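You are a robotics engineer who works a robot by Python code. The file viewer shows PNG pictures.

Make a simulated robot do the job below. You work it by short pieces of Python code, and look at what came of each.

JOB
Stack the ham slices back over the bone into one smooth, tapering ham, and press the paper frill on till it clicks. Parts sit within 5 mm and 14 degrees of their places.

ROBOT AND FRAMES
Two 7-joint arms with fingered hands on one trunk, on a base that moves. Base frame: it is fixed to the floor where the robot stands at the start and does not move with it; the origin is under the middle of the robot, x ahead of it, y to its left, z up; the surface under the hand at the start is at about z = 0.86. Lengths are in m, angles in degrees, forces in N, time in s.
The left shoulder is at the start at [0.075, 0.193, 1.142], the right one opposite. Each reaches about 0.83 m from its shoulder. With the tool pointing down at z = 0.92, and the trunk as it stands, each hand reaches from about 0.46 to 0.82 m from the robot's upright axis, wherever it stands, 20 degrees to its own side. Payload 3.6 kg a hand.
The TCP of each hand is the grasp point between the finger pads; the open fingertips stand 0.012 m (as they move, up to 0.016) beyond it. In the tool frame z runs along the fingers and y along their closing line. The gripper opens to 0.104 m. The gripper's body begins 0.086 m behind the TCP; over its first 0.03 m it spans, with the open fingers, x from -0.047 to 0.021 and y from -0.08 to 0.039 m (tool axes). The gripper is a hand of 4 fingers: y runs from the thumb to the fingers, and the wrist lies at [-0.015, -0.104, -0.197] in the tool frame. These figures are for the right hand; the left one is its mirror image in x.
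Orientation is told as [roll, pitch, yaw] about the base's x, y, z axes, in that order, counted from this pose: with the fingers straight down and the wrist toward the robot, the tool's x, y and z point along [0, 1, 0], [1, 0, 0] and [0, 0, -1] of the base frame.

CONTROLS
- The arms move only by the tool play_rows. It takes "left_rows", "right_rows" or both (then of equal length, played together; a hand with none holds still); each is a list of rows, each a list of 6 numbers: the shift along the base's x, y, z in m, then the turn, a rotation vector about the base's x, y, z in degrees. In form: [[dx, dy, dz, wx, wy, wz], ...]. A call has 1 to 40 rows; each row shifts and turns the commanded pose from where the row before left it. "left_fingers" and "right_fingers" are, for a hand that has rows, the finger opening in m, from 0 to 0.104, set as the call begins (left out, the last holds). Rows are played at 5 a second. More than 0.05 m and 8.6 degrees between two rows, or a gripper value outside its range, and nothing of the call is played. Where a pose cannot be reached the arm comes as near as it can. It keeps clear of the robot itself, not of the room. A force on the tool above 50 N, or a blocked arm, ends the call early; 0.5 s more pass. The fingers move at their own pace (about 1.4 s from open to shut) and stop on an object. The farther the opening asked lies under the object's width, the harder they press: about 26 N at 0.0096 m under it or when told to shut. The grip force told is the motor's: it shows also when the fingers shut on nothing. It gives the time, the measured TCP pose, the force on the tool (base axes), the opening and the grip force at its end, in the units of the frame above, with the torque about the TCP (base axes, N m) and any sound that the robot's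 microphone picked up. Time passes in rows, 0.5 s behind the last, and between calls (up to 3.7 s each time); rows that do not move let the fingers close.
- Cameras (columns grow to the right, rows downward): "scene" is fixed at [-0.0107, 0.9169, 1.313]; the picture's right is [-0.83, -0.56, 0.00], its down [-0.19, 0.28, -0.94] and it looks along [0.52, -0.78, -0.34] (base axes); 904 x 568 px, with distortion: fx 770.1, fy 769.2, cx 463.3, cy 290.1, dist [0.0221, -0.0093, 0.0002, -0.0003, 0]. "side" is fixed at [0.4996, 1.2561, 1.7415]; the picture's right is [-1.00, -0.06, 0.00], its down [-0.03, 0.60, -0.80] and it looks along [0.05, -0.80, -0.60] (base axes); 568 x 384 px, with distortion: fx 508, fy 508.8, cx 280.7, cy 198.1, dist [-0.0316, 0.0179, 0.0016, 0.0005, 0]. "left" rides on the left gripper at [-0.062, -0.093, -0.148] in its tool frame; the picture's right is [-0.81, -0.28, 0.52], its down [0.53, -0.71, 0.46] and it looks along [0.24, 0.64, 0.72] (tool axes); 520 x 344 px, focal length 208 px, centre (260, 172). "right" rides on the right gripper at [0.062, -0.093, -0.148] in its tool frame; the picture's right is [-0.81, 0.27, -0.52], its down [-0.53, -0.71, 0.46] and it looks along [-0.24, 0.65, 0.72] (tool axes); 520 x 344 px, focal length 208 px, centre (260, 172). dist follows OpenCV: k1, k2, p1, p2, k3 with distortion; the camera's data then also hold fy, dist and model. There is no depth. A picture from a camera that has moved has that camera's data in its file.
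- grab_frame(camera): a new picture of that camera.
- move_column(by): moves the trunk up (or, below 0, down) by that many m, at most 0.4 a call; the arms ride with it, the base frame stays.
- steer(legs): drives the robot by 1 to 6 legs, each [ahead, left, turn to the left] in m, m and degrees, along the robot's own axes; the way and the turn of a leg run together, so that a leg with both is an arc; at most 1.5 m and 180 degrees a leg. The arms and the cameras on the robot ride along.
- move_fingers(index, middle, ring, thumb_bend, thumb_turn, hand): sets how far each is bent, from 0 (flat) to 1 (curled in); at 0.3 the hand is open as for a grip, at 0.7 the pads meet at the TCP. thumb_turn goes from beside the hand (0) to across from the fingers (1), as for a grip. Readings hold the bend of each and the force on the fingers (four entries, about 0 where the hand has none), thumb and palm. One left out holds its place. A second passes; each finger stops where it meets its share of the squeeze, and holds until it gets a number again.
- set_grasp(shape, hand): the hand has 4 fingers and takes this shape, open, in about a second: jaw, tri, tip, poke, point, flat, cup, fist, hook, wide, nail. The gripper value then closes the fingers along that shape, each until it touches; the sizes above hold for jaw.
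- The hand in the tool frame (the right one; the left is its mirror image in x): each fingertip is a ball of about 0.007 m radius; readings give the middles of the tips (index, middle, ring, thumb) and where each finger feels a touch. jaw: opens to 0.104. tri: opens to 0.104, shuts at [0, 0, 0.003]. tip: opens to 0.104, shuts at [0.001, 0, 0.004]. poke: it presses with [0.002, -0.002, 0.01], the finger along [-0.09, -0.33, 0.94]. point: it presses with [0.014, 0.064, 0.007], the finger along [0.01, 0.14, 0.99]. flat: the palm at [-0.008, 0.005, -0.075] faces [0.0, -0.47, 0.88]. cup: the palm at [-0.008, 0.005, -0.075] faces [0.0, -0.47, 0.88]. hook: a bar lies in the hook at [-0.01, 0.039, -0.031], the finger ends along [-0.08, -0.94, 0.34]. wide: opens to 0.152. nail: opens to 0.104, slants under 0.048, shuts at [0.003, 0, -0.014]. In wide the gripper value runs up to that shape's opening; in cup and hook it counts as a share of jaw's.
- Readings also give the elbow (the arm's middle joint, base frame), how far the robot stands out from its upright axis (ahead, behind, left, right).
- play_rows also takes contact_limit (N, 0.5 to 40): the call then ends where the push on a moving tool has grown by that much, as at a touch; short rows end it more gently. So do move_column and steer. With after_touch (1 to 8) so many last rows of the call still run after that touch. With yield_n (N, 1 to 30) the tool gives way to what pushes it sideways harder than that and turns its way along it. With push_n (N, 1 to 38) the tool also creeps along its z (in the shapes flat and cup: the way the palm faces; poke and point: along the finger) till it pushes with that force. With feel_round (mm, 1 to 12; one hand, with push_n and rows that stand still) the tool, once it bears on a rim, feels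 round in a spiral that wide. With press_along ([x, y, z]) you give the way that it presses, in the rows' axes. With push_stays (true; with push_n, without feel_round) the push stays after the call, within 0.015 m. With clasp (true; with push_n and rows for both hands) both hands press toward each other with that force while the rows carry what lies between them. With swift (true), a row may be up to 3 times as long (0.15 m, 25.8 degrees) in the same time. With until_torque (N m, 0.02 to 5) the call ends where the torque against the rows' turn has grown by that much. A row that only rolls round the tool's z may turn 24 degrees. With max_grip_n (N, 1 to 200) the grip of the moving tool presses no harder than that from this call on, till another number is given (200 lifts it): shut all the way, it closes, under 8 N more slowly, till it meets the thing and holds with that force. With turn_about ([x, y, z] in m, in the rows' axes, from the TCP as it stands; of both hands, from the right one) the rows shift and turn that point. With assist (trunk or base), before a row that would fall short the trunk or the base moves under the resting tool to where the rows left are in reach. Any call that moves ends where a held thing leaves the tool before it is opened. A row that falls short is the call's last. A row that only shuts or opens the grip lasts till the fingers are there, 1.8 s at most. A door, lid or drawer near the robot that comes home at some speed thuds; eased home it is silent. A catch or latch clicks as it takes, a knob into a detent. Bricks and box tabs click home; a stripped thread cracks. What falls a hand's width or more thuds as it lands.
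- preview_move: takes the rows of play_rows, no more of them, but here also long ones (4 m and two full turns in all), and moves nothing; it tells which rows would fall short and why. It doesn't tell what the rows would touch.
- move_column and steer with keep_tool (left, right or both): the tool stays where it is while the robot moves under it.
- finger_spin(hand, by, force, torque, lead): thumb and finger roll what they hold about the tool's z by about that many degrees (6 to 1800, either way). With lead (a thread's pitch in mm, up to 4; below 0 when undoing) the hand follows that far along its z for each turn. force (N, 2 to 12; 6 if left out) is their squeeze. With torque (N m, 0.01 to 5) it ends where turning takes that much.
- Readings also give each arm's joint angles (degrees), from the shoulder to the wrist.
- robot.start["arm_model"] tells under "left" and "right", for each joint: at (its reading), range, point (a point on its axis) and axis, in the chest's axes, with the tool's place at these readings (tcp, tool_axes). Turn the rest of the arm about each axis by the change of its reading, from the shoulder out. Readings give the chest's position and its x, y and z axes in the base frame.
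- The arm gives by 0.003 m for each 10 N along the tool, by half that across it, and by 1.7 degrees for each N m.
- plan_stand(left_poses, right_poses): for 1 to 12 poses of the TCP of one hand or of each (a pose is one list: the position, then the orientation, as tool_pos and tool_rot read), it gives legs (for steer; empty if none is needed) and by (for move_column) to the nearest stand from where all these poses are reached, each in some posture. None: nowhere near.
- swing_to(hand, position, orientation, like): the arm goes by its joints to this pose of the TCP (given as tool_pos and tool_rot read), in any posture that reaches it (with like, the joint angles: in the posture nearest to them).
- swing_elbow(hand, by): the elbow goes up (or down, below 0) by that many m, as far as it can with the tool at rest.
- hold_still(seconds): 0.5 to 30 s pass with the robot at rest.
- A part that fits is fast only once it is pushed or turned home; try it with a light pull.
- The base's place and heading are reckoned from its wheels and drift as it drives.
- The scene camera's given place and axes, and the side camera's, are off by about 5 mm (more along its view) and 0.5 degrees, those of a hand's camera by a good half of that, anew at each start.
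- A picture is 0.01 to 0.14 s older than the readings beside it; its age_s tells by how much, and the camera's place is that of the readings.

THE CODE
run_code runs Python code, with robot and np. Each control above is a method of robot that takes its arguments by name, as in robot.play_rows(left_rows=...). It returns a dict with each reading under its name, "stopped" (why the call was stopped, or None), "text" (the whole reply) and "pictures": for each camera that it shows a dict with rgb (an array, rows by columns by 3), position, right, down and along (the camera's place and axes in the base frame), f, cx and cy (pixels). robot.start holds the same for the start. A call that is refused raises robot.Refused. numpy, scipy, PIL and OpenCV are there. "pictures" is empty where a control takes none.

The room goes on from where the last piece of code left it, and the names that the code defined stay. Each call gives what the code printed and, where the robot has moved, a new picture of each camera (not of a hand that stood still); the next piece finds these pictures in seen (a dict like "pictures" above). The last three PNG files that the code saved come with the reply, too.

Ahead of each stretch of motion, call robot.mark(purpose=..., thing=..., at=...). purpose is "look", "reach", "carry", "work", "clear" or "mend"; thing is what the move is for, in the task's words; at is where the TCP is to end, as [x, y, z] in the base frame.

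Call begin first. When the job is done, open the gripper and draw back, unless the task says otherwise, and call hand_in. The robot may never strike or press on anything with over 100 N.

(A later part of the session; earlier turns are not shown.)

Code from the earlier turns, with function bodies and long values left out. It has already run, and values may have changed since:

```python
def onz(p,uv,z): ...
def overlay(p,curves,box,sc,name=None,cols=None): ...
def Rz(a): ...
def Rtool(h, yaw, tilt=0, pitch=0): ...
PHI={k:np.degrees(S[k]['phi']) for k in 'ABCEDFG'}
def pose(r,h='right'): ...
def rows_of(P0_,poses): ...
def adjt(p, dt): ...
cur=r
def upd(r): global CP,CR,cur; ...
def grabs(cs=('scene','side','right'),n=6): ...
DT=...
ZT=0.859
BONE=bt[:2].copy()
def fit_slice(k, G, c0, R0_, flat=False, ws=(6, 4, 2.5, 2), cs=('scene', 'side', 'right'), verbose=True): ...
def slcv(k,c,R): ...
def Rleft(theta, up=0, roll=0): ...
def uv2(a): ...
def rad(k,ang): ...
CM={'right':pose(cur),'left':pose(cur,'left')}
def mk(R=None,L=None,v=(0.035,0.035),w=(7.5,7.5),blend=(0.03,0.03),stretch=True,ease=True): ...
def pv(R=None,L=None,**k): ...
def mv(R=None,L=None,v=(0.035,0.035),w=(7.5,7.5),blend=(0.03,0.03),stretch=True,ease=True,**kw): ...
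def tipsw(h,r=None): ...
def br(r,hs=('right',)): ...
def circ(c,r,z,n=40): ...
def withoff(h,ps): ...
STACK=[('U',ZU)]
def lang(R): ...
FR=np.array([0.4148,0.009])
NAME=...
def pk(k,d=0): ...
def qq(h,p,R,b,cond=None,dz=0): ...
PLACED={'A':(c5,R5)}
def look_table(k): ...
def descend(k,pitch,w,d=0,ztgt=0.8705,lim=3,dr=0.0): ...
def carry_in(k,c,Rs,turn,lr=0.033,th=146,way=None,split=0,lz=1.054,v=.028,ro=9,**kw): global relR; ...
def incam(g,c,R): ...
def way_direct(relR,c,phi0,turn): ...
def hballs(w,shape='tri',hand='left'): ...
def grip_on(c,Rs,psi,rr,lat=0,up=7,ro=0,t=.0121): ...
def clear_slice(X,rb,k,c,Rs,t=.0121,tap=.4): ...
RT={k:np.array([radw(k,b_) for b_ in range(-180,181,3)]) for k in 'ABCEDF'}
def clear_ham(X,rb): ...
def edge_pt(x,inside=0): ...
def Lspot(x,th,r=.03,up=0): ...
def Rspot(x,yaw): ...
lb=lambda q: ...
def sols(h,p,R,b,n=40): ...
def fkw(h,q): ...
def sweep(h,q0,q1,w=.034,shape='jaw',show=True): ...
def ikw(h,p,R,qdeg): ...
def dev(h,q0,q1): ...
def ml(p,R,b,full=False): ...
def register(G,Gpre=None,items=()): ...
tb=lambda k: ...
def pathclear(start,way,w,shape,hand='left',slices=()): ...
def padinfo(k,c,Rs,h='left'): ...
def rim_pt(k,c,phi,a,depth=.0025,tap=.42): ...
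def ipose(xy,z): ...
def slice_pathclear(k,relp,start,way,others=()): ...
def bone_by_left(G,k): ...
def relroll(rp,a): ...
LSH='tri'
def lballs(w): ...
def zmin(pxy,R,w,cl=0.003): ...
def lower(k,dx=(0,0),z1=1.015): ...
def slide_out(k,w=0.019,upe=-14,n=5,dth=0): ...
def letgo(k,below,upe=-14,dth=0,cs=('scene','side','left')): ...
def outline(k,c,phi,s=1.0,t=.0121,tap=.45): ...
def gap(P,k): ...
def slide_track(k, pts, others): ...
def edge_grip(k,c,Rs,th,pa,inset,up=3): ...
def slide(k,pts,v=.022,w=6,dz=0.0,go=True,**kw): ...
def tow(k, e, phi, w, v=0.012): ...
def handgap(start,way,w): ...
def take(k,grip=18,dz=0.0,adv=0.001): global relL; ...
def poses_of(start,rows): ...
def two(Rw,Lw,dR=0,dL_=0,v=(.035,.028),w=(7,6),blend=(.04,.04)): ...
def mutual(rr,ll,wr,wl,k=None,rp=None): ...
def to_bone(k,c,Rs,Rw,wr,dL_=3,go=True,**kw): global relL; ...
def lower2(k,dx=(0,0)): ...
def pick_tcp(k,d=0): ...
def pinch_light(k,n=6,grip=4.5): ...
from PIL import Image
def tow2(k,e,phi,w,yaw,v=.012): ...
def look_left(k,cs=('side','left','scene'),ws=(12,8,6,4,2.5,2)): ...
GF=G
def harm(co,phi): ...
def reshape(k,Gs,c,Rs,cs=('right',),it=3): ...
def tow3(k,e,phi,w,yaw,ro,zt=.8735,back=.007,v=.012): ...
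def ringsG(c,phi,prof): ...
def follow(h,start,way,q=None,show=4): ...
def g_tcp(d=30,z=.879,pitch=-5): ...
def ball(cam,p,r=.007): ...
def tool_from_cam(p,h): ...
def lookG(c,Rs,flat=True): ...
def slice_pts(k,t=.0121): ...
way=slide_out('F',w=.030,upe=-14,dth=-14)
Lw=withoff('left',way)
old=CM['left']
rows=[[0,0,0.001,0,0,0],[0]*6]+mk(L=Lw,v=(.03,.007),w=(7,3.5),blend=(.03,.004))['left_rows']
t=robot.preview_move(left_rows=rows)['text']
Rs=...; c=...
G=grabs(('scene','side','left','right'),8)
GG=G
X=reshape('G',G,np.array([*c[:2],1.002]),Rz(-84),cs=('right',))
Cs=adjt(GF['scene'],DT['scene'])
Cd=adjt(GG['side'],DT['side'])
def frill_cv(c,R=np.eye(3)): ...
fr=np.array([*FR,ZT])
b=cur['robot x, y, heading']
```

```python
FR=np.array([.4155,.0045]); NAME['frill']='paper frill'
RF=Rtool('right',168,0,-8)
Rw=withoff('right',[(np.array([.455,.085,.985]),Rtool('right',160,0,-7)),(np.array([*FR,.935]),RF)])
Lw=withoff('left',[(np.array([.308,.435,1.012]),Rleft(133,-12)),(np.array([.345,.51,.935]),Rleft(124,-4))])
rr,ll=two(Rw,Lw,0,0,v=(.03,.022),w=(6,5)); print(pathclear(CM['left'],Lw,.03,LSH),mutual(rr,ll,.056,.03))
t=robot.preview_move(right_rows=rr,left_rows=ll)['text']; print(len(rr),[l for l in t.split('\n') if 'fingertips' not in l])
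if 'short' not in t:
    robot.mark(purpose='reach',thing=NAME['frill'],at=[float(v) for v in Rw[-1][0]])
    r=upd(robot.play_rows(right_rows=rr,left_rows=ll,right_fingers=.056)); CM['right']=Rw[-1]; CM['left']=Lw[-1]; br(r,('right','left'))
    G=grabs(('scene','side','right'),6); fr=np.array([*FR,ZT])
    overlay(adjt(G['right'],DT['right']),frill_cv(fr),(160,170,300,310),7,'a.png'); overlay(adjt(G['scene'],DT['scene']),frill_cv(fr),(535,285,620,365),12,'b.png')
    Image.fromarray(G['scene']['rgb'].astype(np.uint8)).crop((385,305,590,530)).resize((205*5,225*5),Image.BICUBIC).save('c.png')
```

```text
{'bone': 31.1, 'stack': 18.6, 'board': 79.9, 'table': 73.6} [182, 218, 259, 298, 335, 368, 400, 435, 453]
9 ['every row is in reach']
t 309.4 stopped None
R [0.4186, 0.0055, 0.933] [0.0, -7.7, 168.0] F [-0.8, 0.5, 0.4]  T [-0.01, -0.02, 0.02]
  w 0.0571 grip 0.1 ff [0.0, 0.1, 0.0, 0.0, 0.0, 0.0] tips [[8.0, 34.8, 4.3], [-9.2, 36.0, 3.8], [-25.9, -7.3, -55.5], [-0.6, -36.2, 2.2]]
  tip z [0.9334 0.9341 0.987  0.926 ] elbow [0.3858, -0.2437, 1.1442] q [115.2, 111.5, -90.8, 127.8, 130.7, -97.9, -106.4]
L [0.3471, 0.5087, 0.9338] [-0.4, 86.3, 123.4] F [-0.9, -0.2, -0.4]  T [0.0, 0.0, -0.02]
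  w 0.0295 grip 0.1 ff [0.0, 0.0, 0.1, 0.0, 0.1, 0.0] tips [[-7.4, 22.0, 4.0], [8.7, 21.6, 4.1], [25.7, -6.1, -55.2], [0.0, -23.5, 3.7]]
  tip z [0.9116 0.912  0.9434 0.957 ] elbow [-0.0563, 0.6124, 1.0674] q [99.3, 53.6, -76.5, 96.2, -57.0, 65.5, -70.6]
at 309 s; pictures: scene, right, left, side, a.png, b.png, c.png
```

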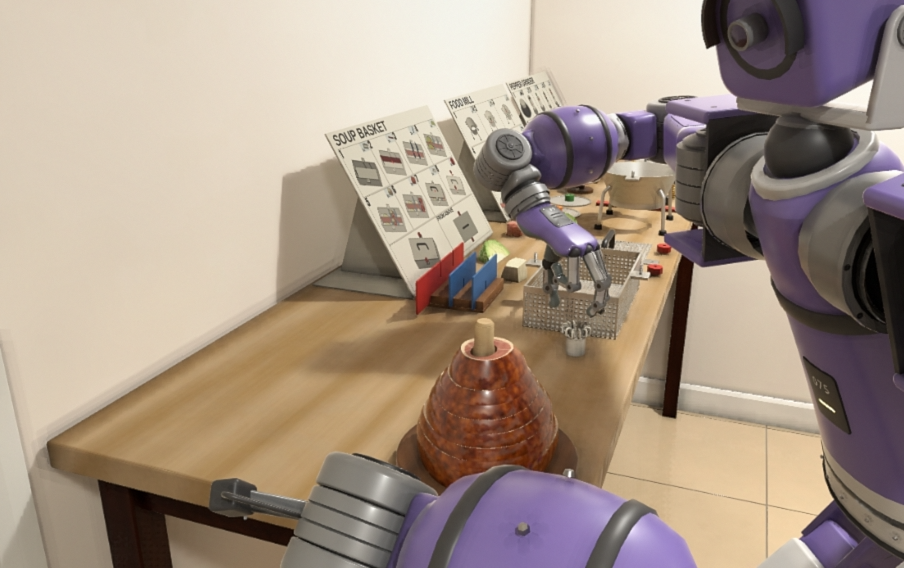

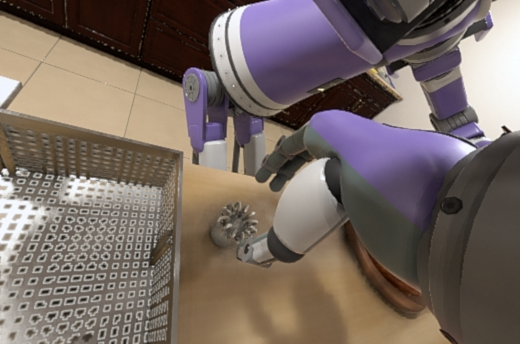

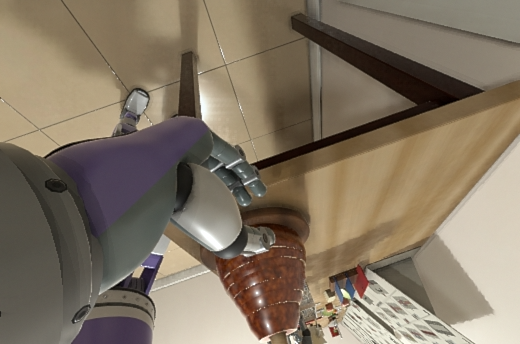

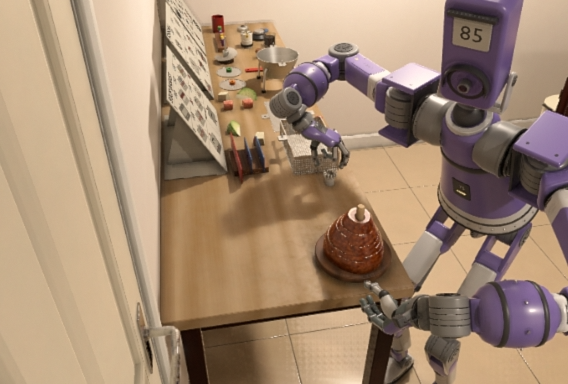

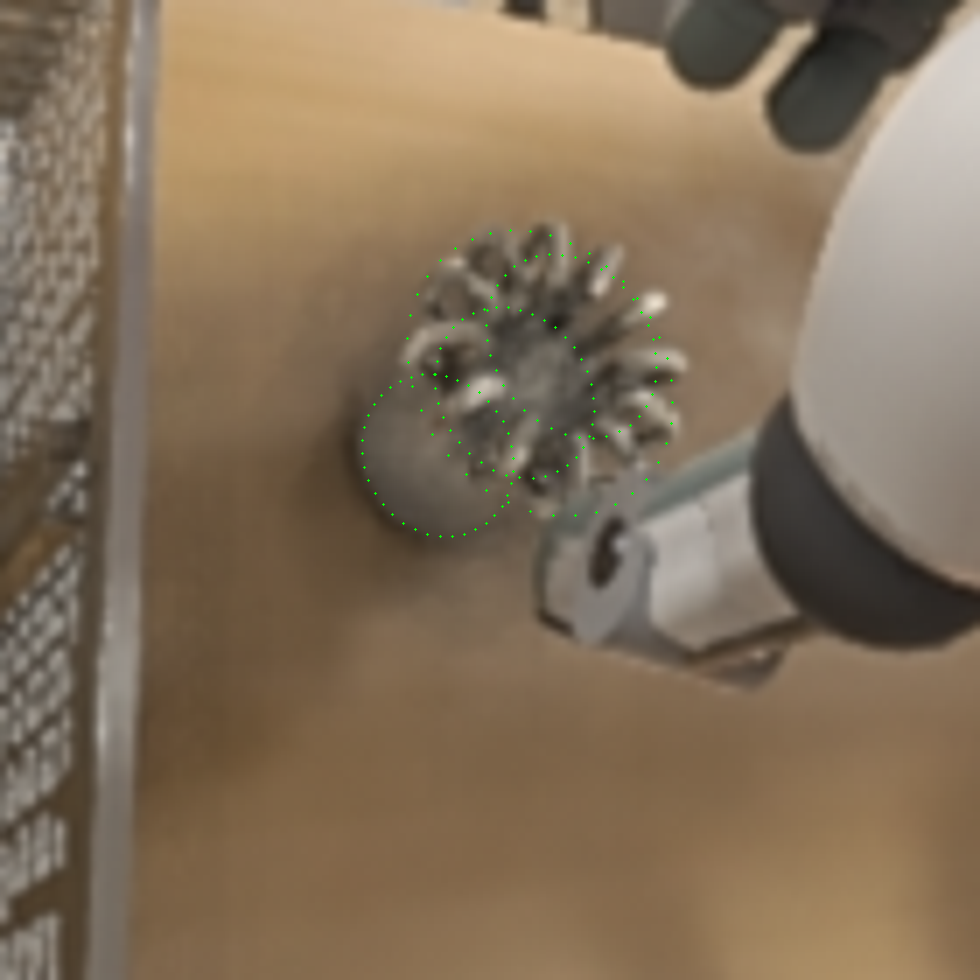

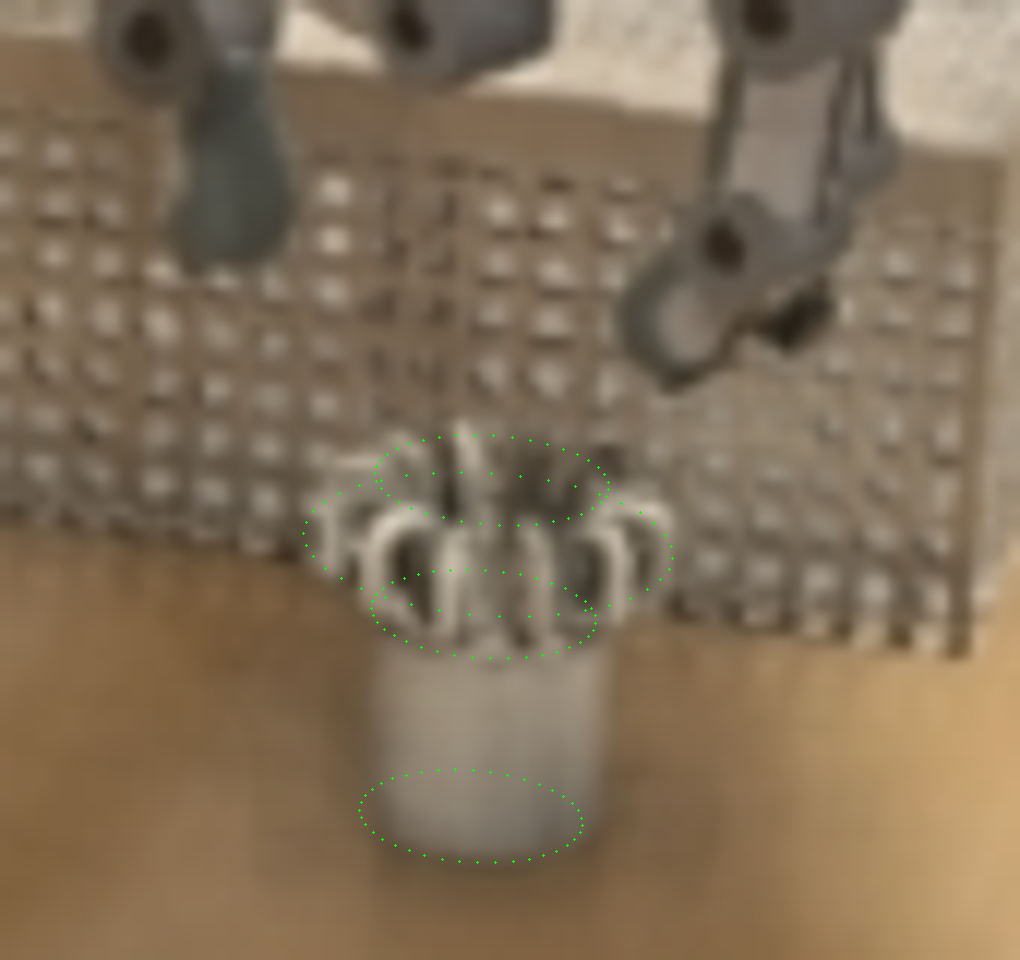

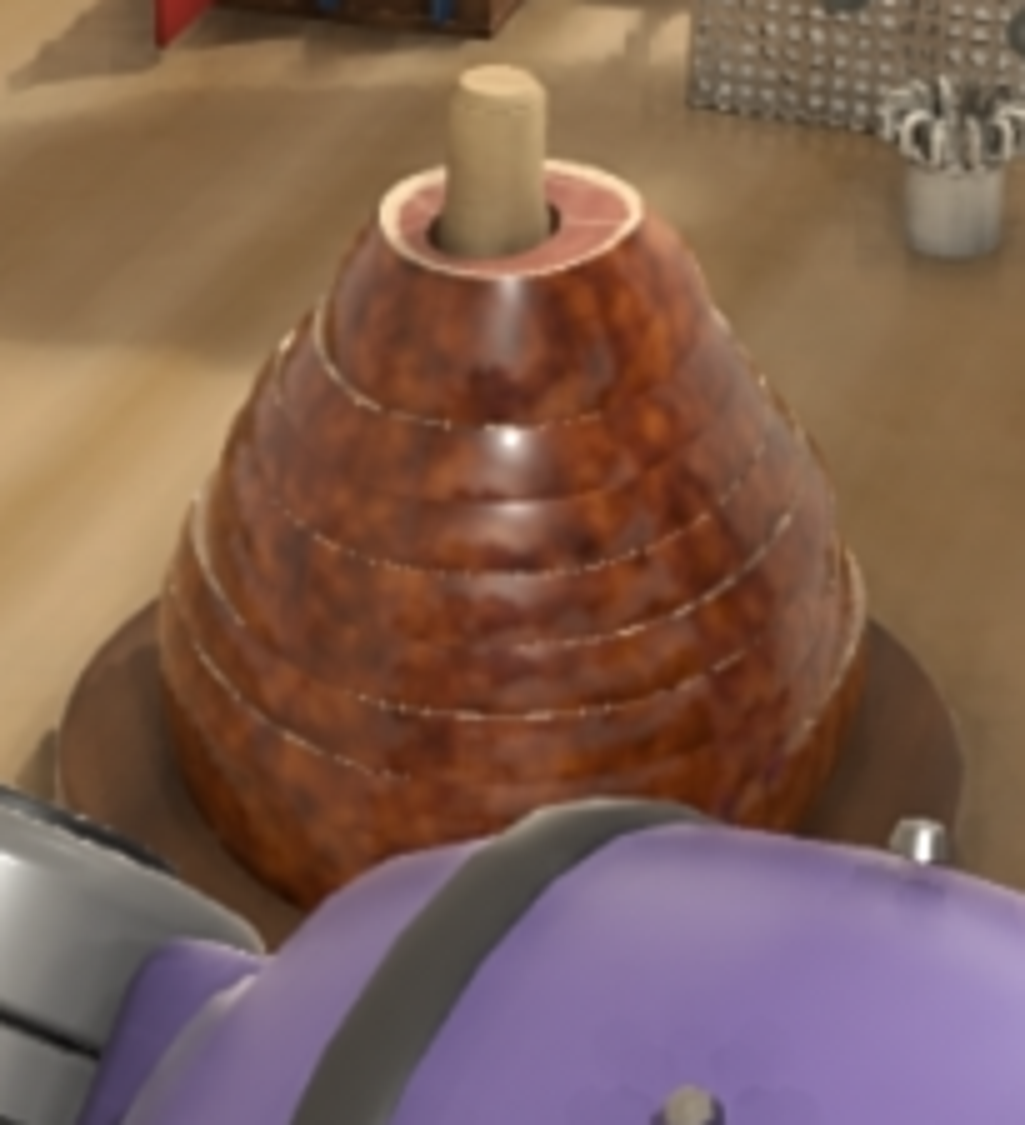

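```python
FR=np.array([.4150,.0046]); P=np.r_[FR-uv2(168)[:2]*.0016,.8785]
p,R=pose(cur,'right'); pc=G['right']['position']-R@[.062,-.093,-.148]; print('cam-based tcp minus reading',(pc-p)*1e3, 'CM-reading',(CM['right'][0]-p)*1e3)
Rw=withoff('right',[(P+[0,0,.040],RF),(P,RF)])
Rw=[(a-(pc-p)*[.5,.5,0],b_) for a,b_ in Rw]
if pv(R=Rw,v=(.006,.03),w=(2.5,6),blend=(.003,.02)):
    robot.mark(purpose='reach',thing=NAME['frill'],at=[float(v) for v in P])
    r=mv(R=Rw,v=(.006,.03),w=(2.5,6),blend=(.003,.02),contact_limit=2.5); br(r)
    G=grabs(('scene','side','right'),4); fr=np.array([*FR,ZT]); C=adjt(G['right'],DT['right'])
    overlay(C,frill_cv(fr)+[ball(C,p) for p in tipsw('right')[[0,1,3]]],(190,150,330,290),7,'a.png'); overlay(adjt(G['scene'],DT['scene']),frill_cv(fr),(535,285,620,365),12,'b.png')
```

```text
cam-based tcp minus reading [-0.4536 -0.0705  1.3952] CM-reading [-1.2 -3.1  4.5]
rows 11 | ['every row is in reach']
t 312.2 stopped None
R [0.4173, 0.0024, 0.8782] [0.1, -8.2, 168.0] F [0.0, 0.6, 0.3]  T [0.0, -0.04, 0.06]
  w 0.0571 grip 0.0 ff [0.1, 0.0, 0.0, 0.0, 0.6, 0.0] tips [[8.0, 34.8, 4.3], [-9.2, 36.0, 3.8], [-25.9, -7.3, -55.5], [-0.6, -36.2, 2.2]]
  touch [None, None, None, [2.6, -40.3, 12.1]]
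  tip z [0.8789 0.8796 0.932  0.8709] elbow [0.3904, -0.2372, 1.1461] q [113.8, 109.7, -102.4, 125.5, 123.6, -90.1, -113.1]
at 312 s; pictures: scene, right, side, a.png, b.png
```

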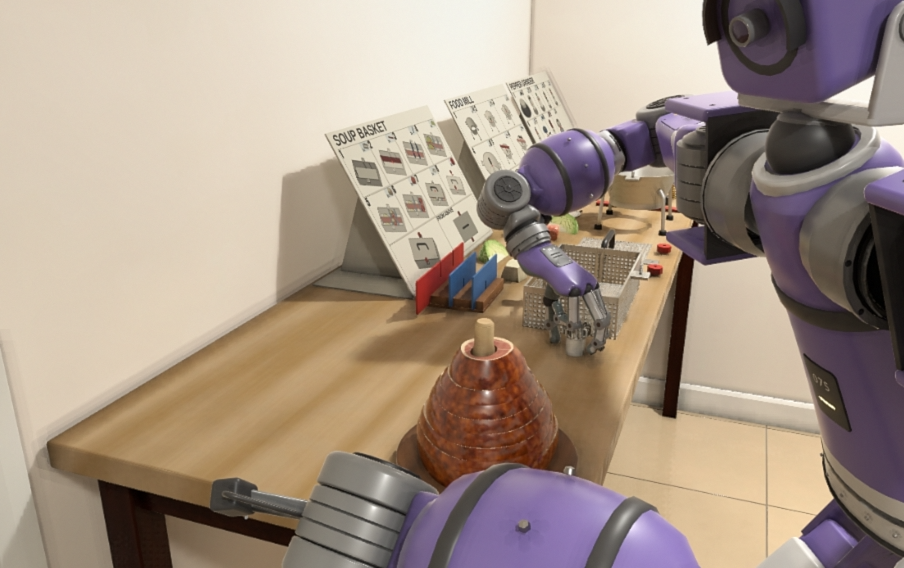

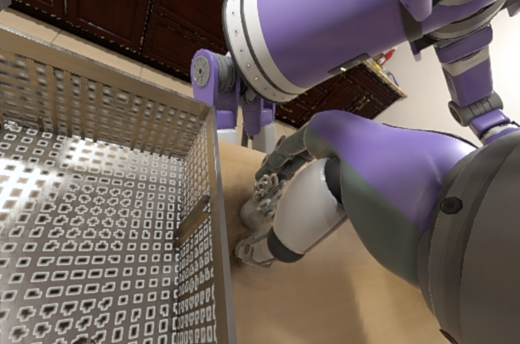

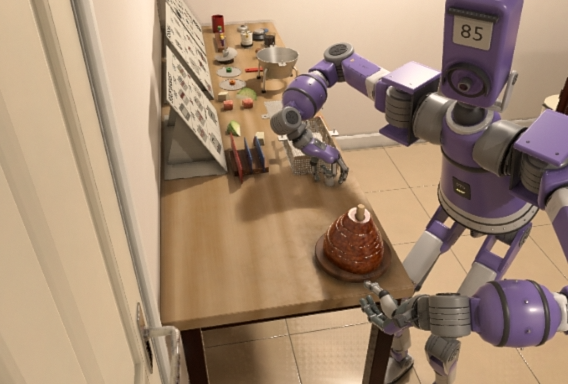

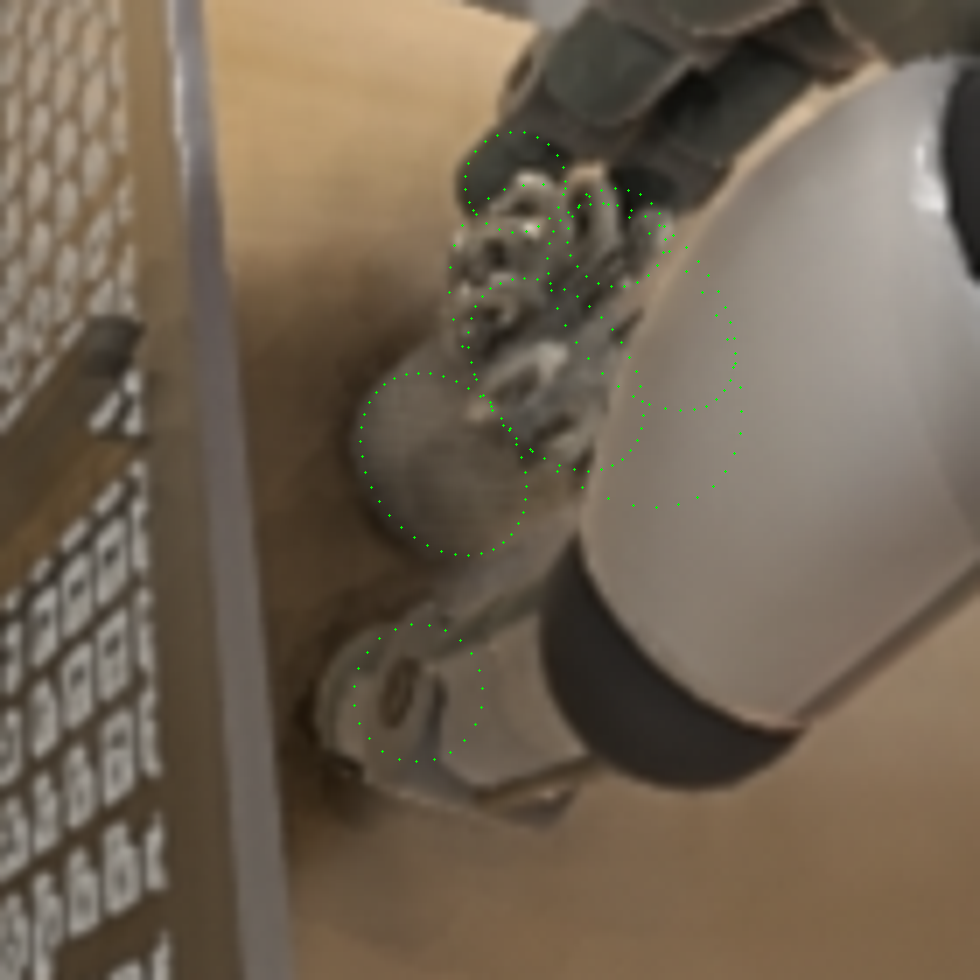

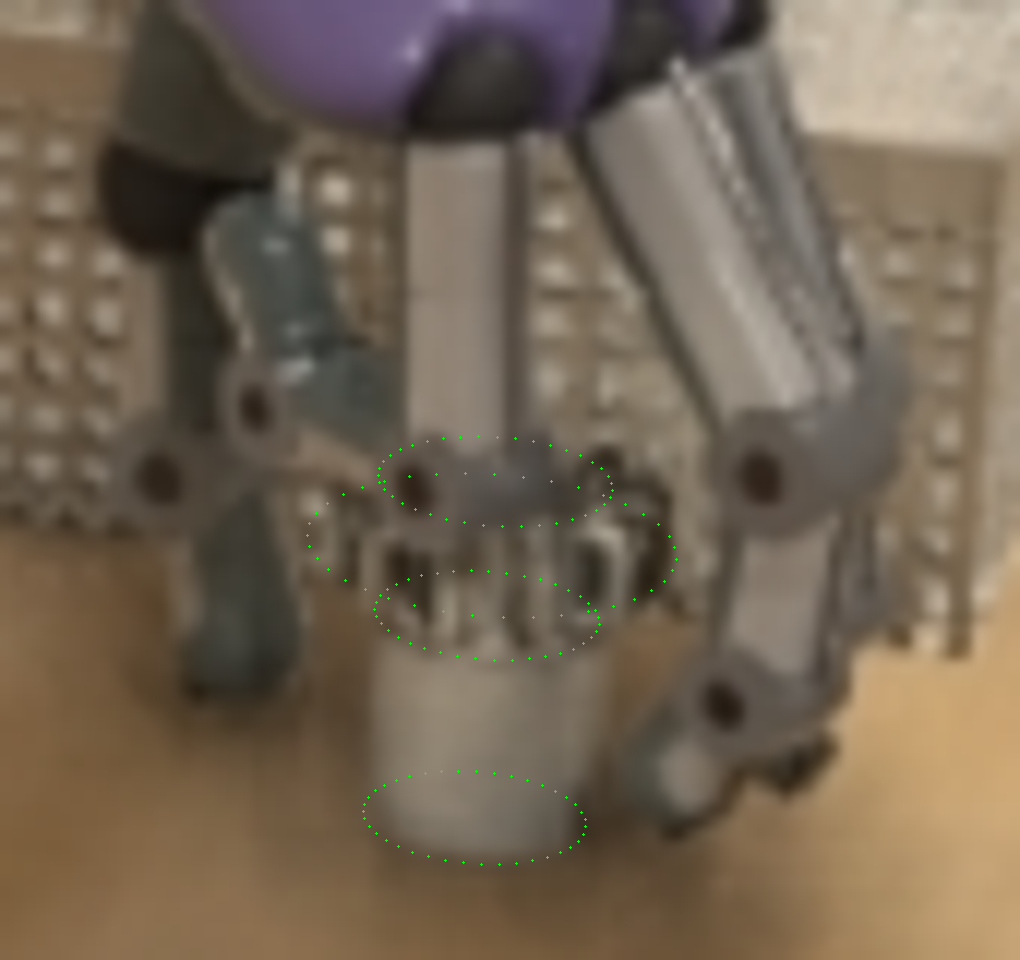

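```python
d=-uv2(258)*.001+uv2(168)*.0007
robot.mark(purpose='reach',thing=NAME['frill'],at=[float(v) for v in CM['right'][0]+d])
r=upd(robot.play_rows(right_rows=[[float(x) for x in d]+[0,0,0]]+[[0]*6]*6,right_fingers=0.0,max_grip_n=5)); CM['right']=(CM['right'][0]+d,CM['right'][1]); br(r)
G=grabs(('scene','side','right'),4); C=adjt(G['right'],DT['right'])
overlay(C,frill_cv(fr)+[ball(C,p) for p in tipsw('right')[[0,1,3]]],(190,150,330,290),7,'a.png'); overlay(adjt(G['scene'],DT['scene']),frill_cv(fr),(535,285,620,365),12,'b.png'); overlay(adjt(G['side'],DT['side']),frill_cv(fr),(305,150,355,195),18,'c.png')
```

```text
t 314.0 stopped None
R [0.4163, 0.0027, 0.8781] [0.1, -8.2, 168.0] F [-0.5, -0.1, -0.1] [-0.1, -0.17, -0.01] T [0.01, 0.0, -0.01]
  w 0.0194 grip 5.2 ff [2.7, 2.0, 0.1, 0.1, 4.9, 0.0] tips [[8.4, 14.2, 4.4], [-9.0, 15.8, 5.0], [-25.0, -7.0, -57.9], [0.5, -19.4, 3.4]]
  touch [[5.5, 10.1, 4.1], [-7.5, 10.6, 3.8], None, [1.3, -15.6, 0.7]]
  tip z [0.8758 0.8754 0.9344 0.872 ] elbow [0.3904, -0.2372, 1.1461] q [113.7, 109.6, -102.4, 125.7, 123.6, -89.9, -112.9]
at 314 s; pictures: scene, right, side, a.png, b.png, c.png
```

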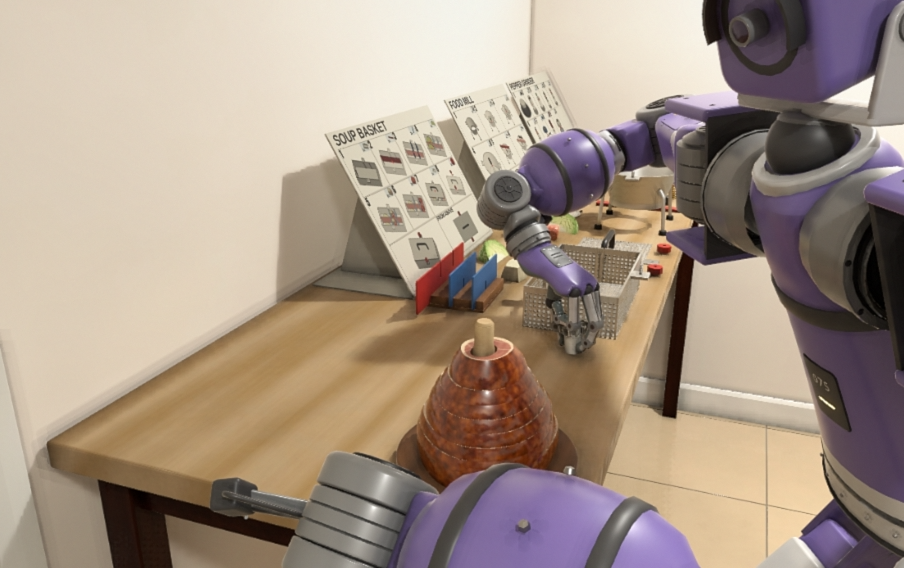

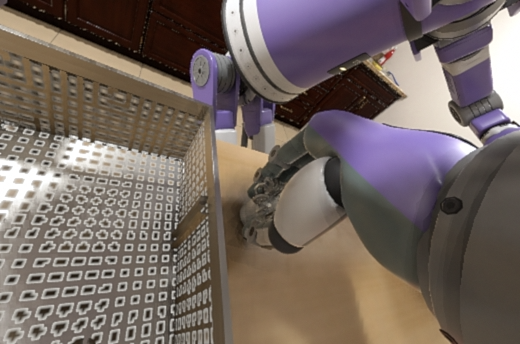

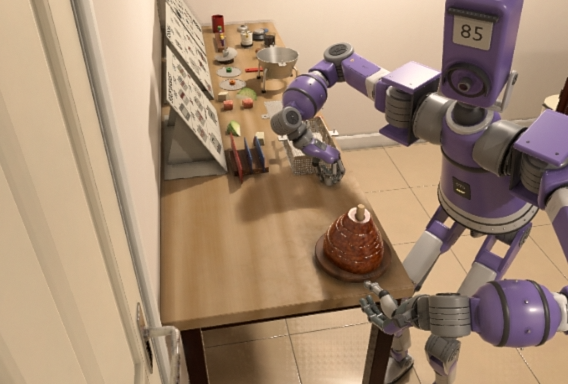

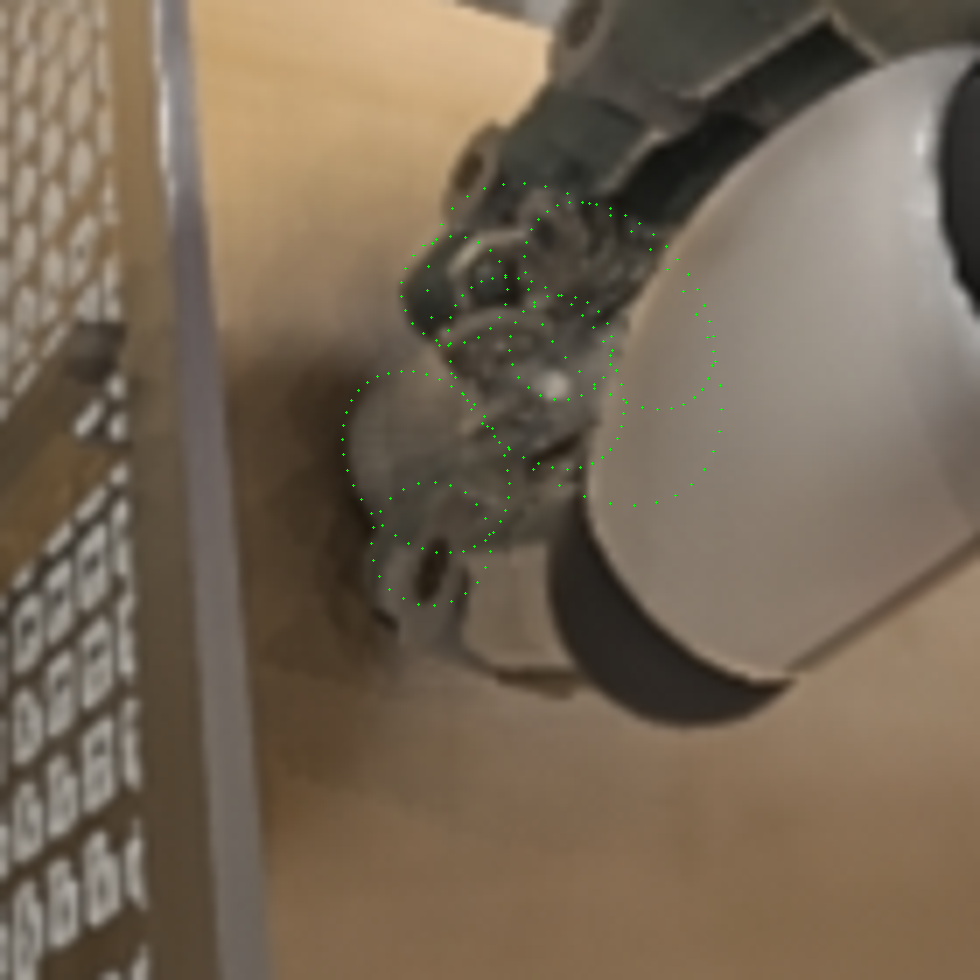

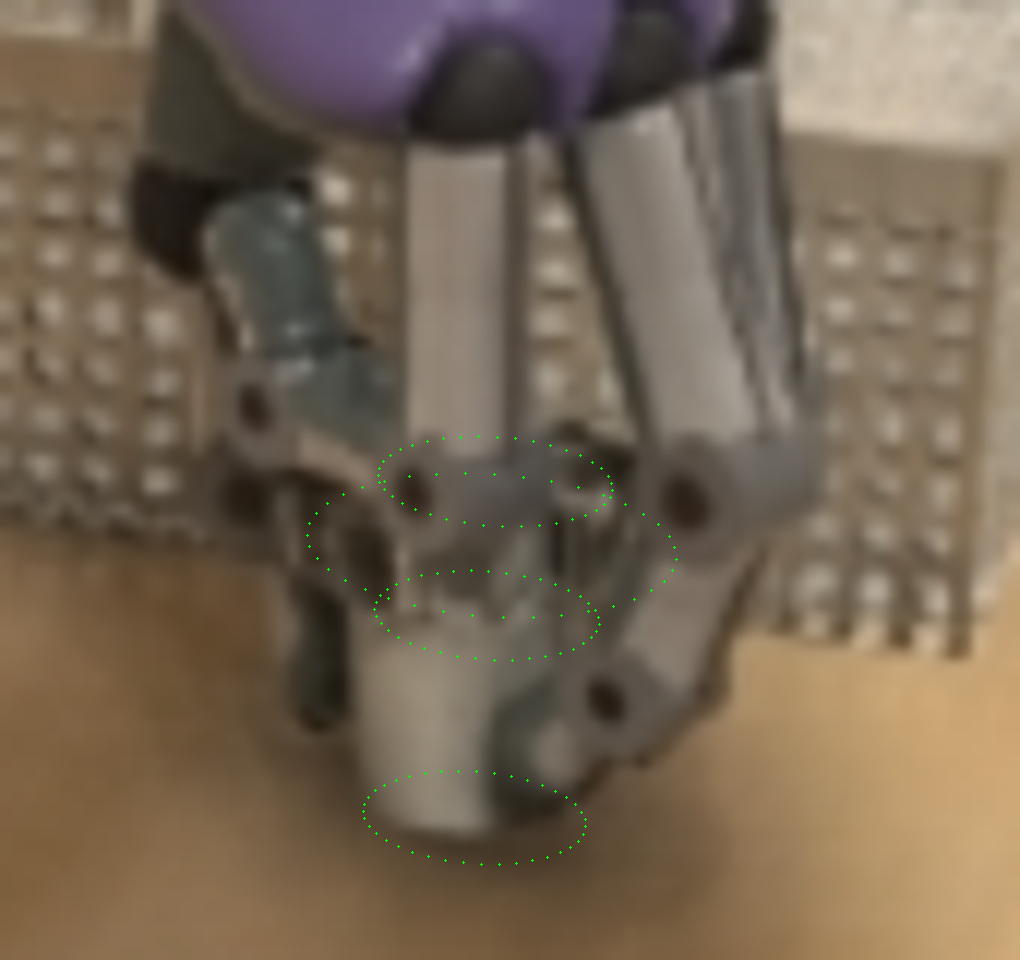

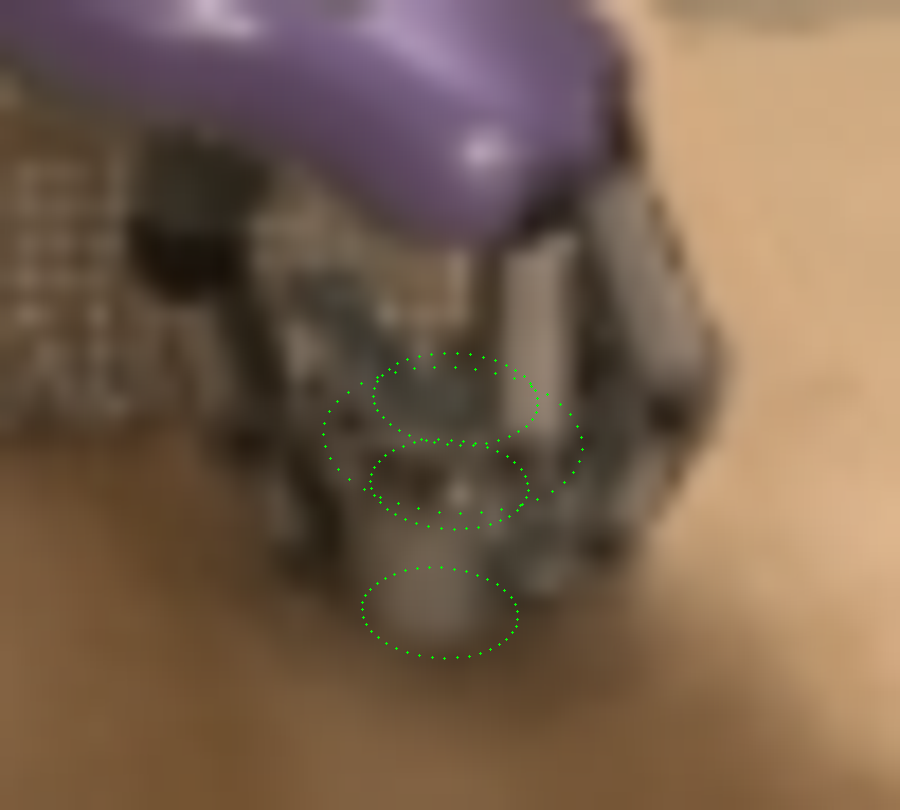

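```python
RB=Rtool('right',185,0,-1.5); relF=np.array([0,-.0025,.019])
e=np.array([*BONE,1.047])-RB@relF; print(e)
p0=pose(cur,'right')[0]
Rw=withoff('right',[(p0+[0,.004,.05],RF),(np.array([.405,.10,1.03]),Rtool('right',174,0,-5)),(e+[.012,-.07,.012],Rtool('right',183,0,-2)),(e,RB)])
print(pathclear(CM['right'],Rw,.02,'tri','right'))
rows=[[0]*6]+mk(R=Rw,v=(.03,.03),w=(6,6),blend=(.04,.03))['right_rows']; print(mutual(rows,[[0]*6]*len(rows),.02,.03))
t=robot.preview_move(right_rows=rows)['text']; print(len(rows),[l for l in t.split('\n') if 'fingertips' not in l])
if 'short' not in t:
    robot.mark(purpose='carry',thing=NAME['frill'],at=[float(v) for v in Rw[-1][0]])
    r=upd(robot.play_rows(right_rows=rows,right_fingers=0.0,max_grip_n=11)); CM['right']=Rw[-1]; br(r)
    def lookF():
        G=grabs(('scene','side','right'),6); p,R=pose(cur,'right'); fr=p+R@relF; RFr=R@np.diag([1,-1,-1.]); print('frill bottom by reading',fr)
        bt=[circ(BONE,.0092,1.030,20),circ(BONE,.008,1.0316,20)]; C=adjt(G['right'],DT['right'])
        overlay(C,frill_cv(fr,RFr)[:2]+bt,(190,160,320,300),7,'a.png'); overlay(adjt(G['scene'],DT['scene']),frill_cv(fr,RFr)+bt,(445,255,525,345),11,'b.png'); overlay(adjt(G['side'],DT['side']),frill_cv(fr,RFr)+bt,(335,178,385,228),18,'c.png')
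        return G
    G=lookF()
```

```text
[0.3572 0.332  1.0661]
{'bone': 28.9, 'stack': 58.5, 'board': 173.6, 'table': 11.7}
[449, 448, 446, 434, 418, 402, 388, 372, 351, 329, 308, 288, 270, 249, 224, 198, 185]
17 ['every row is in reach']
t 317.9 stopped None
R [0.3549, 0.3341, 1.0689] [0.1, -1.8, -174.8] F [0.0, -0.1, 0.2]  T [-0.01, -0.04, -0.02]
  w 0.0189 grip 10.9 ff [5.8, 5.5, 0.0, 0.1, 10.5, 0.0] tips [[7.7, 13.9, 3.4], [-9.0, 15.8, 5.0], [-25.3, -3.4, -66.3], [-0.1, -18.5, 3.2]]
  touch [[6.0, 9.9, 4.6], [-7.1, 10.6, 2.7], None, [0.1, -14.3, 0.3]]
  tip z [1.066  1.0644 1.135  1.0651] elbow [0.5412, 0.0876, 1.186] q [130.2, 38.7, -80.2, 103.7, 138.7, -90.9, -68.9]
frill bottom by reading [0.3568 0.3342 1.0498]
at 318 s; pictures: scene, right, side, a.png, b.png, c.png
```

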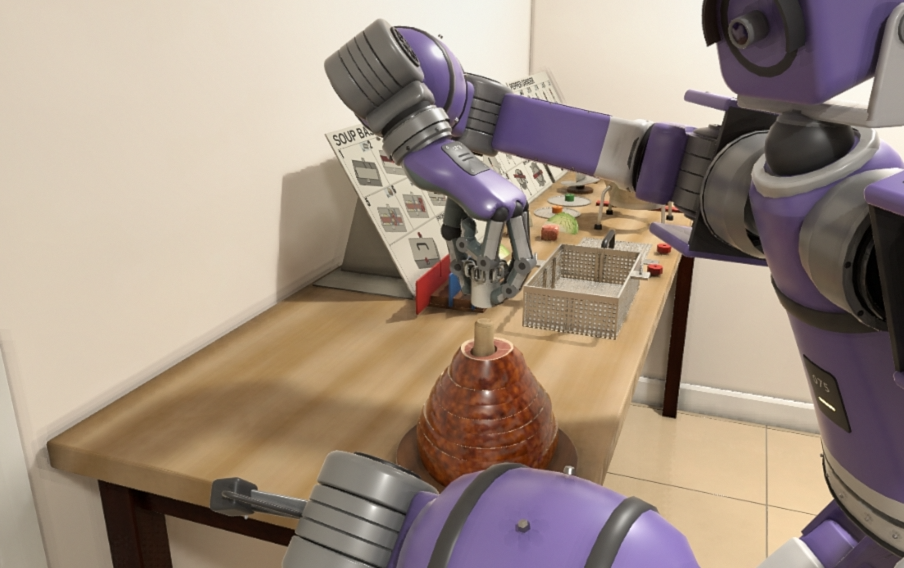

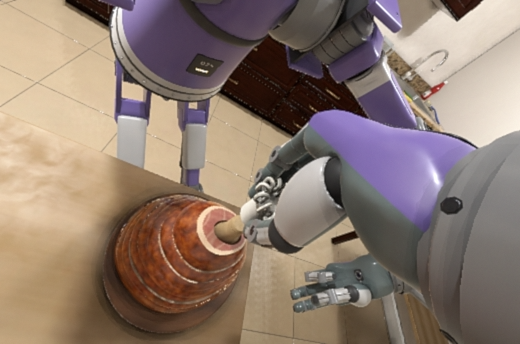

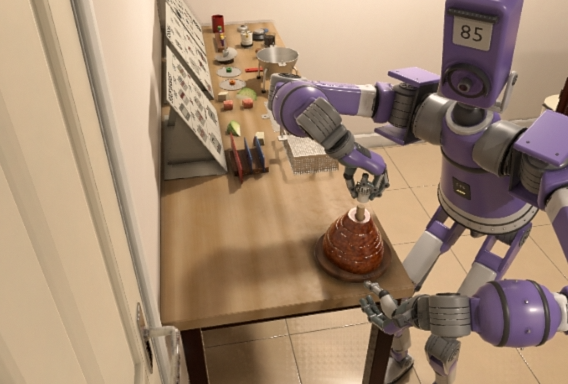

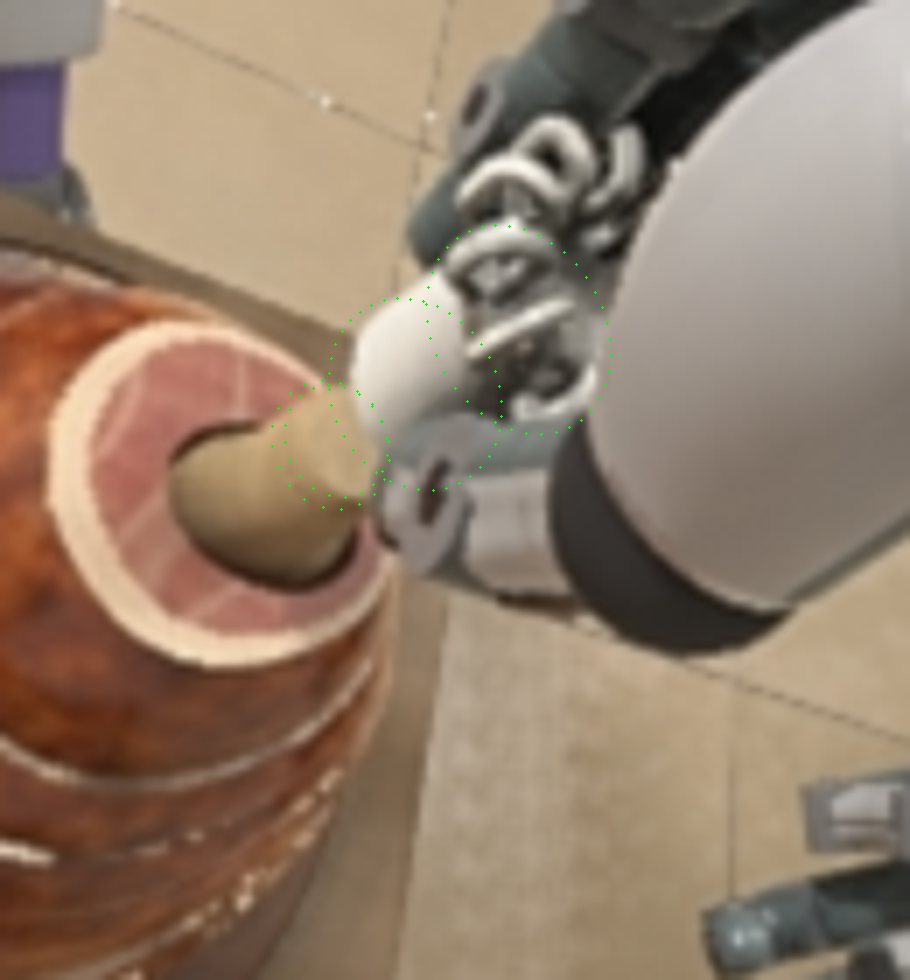

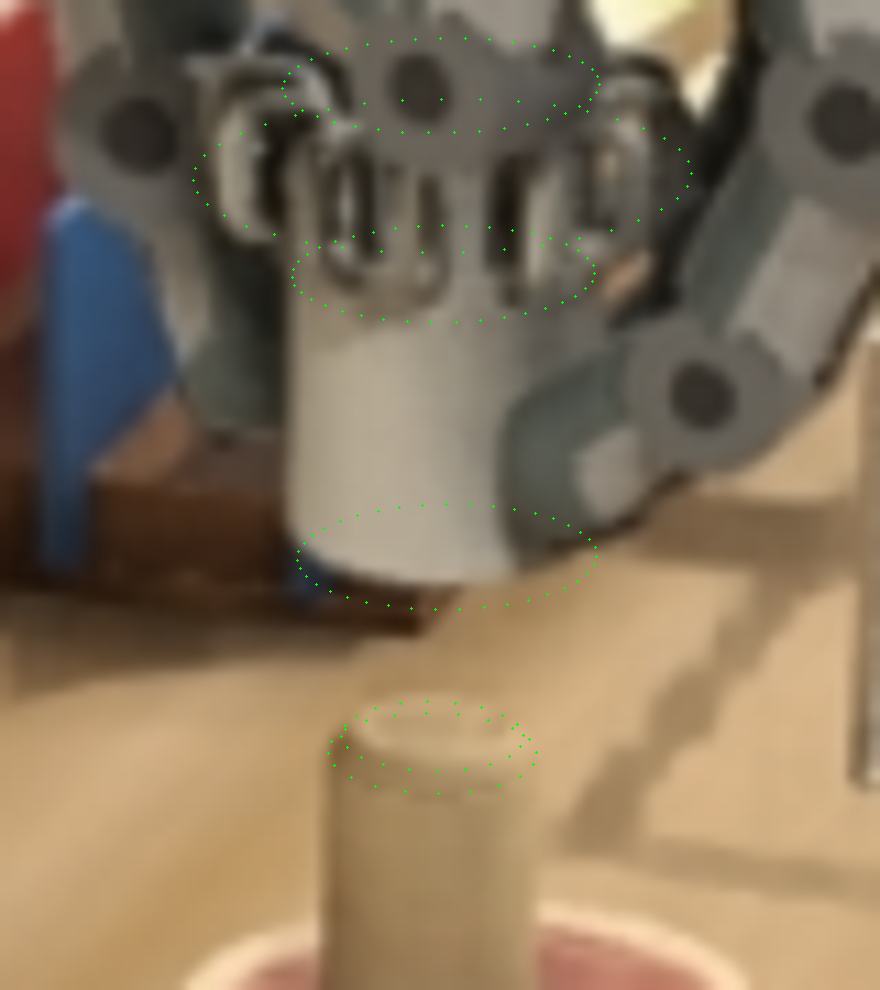

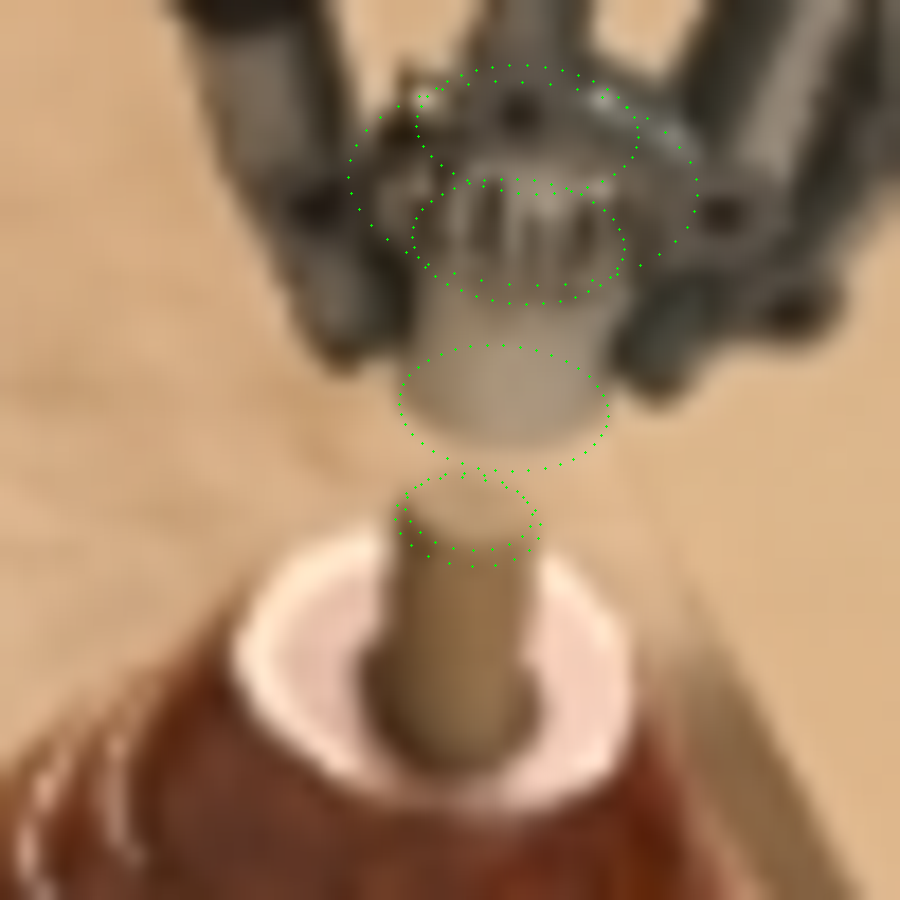

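```python
relF=np.array([0,-.002,.017])
p0,R0c=CM['right']; d=np.array([.0031,-.0033,0])
Rw=[(p0+d+[0,0,-.008],R0c),(p0+d+[0,0,-.0155],R0c)]
robot.mark(purpose='carry',thing=NAME['frill'],at=[float(v) for v in Rw[-1][0]])
r=upd(robot.play_rows(right_rows=rows_of(CM['right'],[(p0+d*.6+[0,0,-.004],R0c),(p0+d+[0,0,-.009],R0c),(p0+d+[0,0,-.013],R0c),Rw[1]]),contact_limit=2.5)); CM['right']=Rw[-1]; br(r)
def frill_cv(c,R=np.eye(3)):
    a=np.linspace(0,2*np.pi,40)
    return [np.array(c)+np.c_[r*np.cos(a),r*np.sin(a),0*a+z]@R.T for r,z in ((.0135,0),(.0135,.026),(.0213,.035),(.0135,.043))]
G=lookF()
```

```text
t 319.1 stopped None
R [0.3594, 0.329, 1.0538] [0.1, -1.8, -174.8] F [0.4, -0.3, -0.3]  T [-0.01, 0.0, -0.01]
  w 0.0189 grip 10.9 ff [5.7, 5.7, 0.1, 0.0, 10.5, 0.1] tips [[7.7, 13.9, 3.4], [-9.0, 15.8, 5.0], [-25.3, -3.4, -66.3], [-0.1, -18.5, 3.2]]
  touch [[6.5, 10.0, 3.7], [-6.8, 11.2, 2.3], None, [0.9, -15.6, 0.6]]
  tip z [1.0509 1.0493 1.1199 1.05  ] elbow [0.5428, 0.0839, 1.1805] q [128.3, 40.4, -80.4, 105.4, 137.1, -90.2, -69.9]
frill bottom by reading [0.3609 0.3291 1.0367]
at 319 s; pictures: scene, right, side, a.png, b.png, c.png
```

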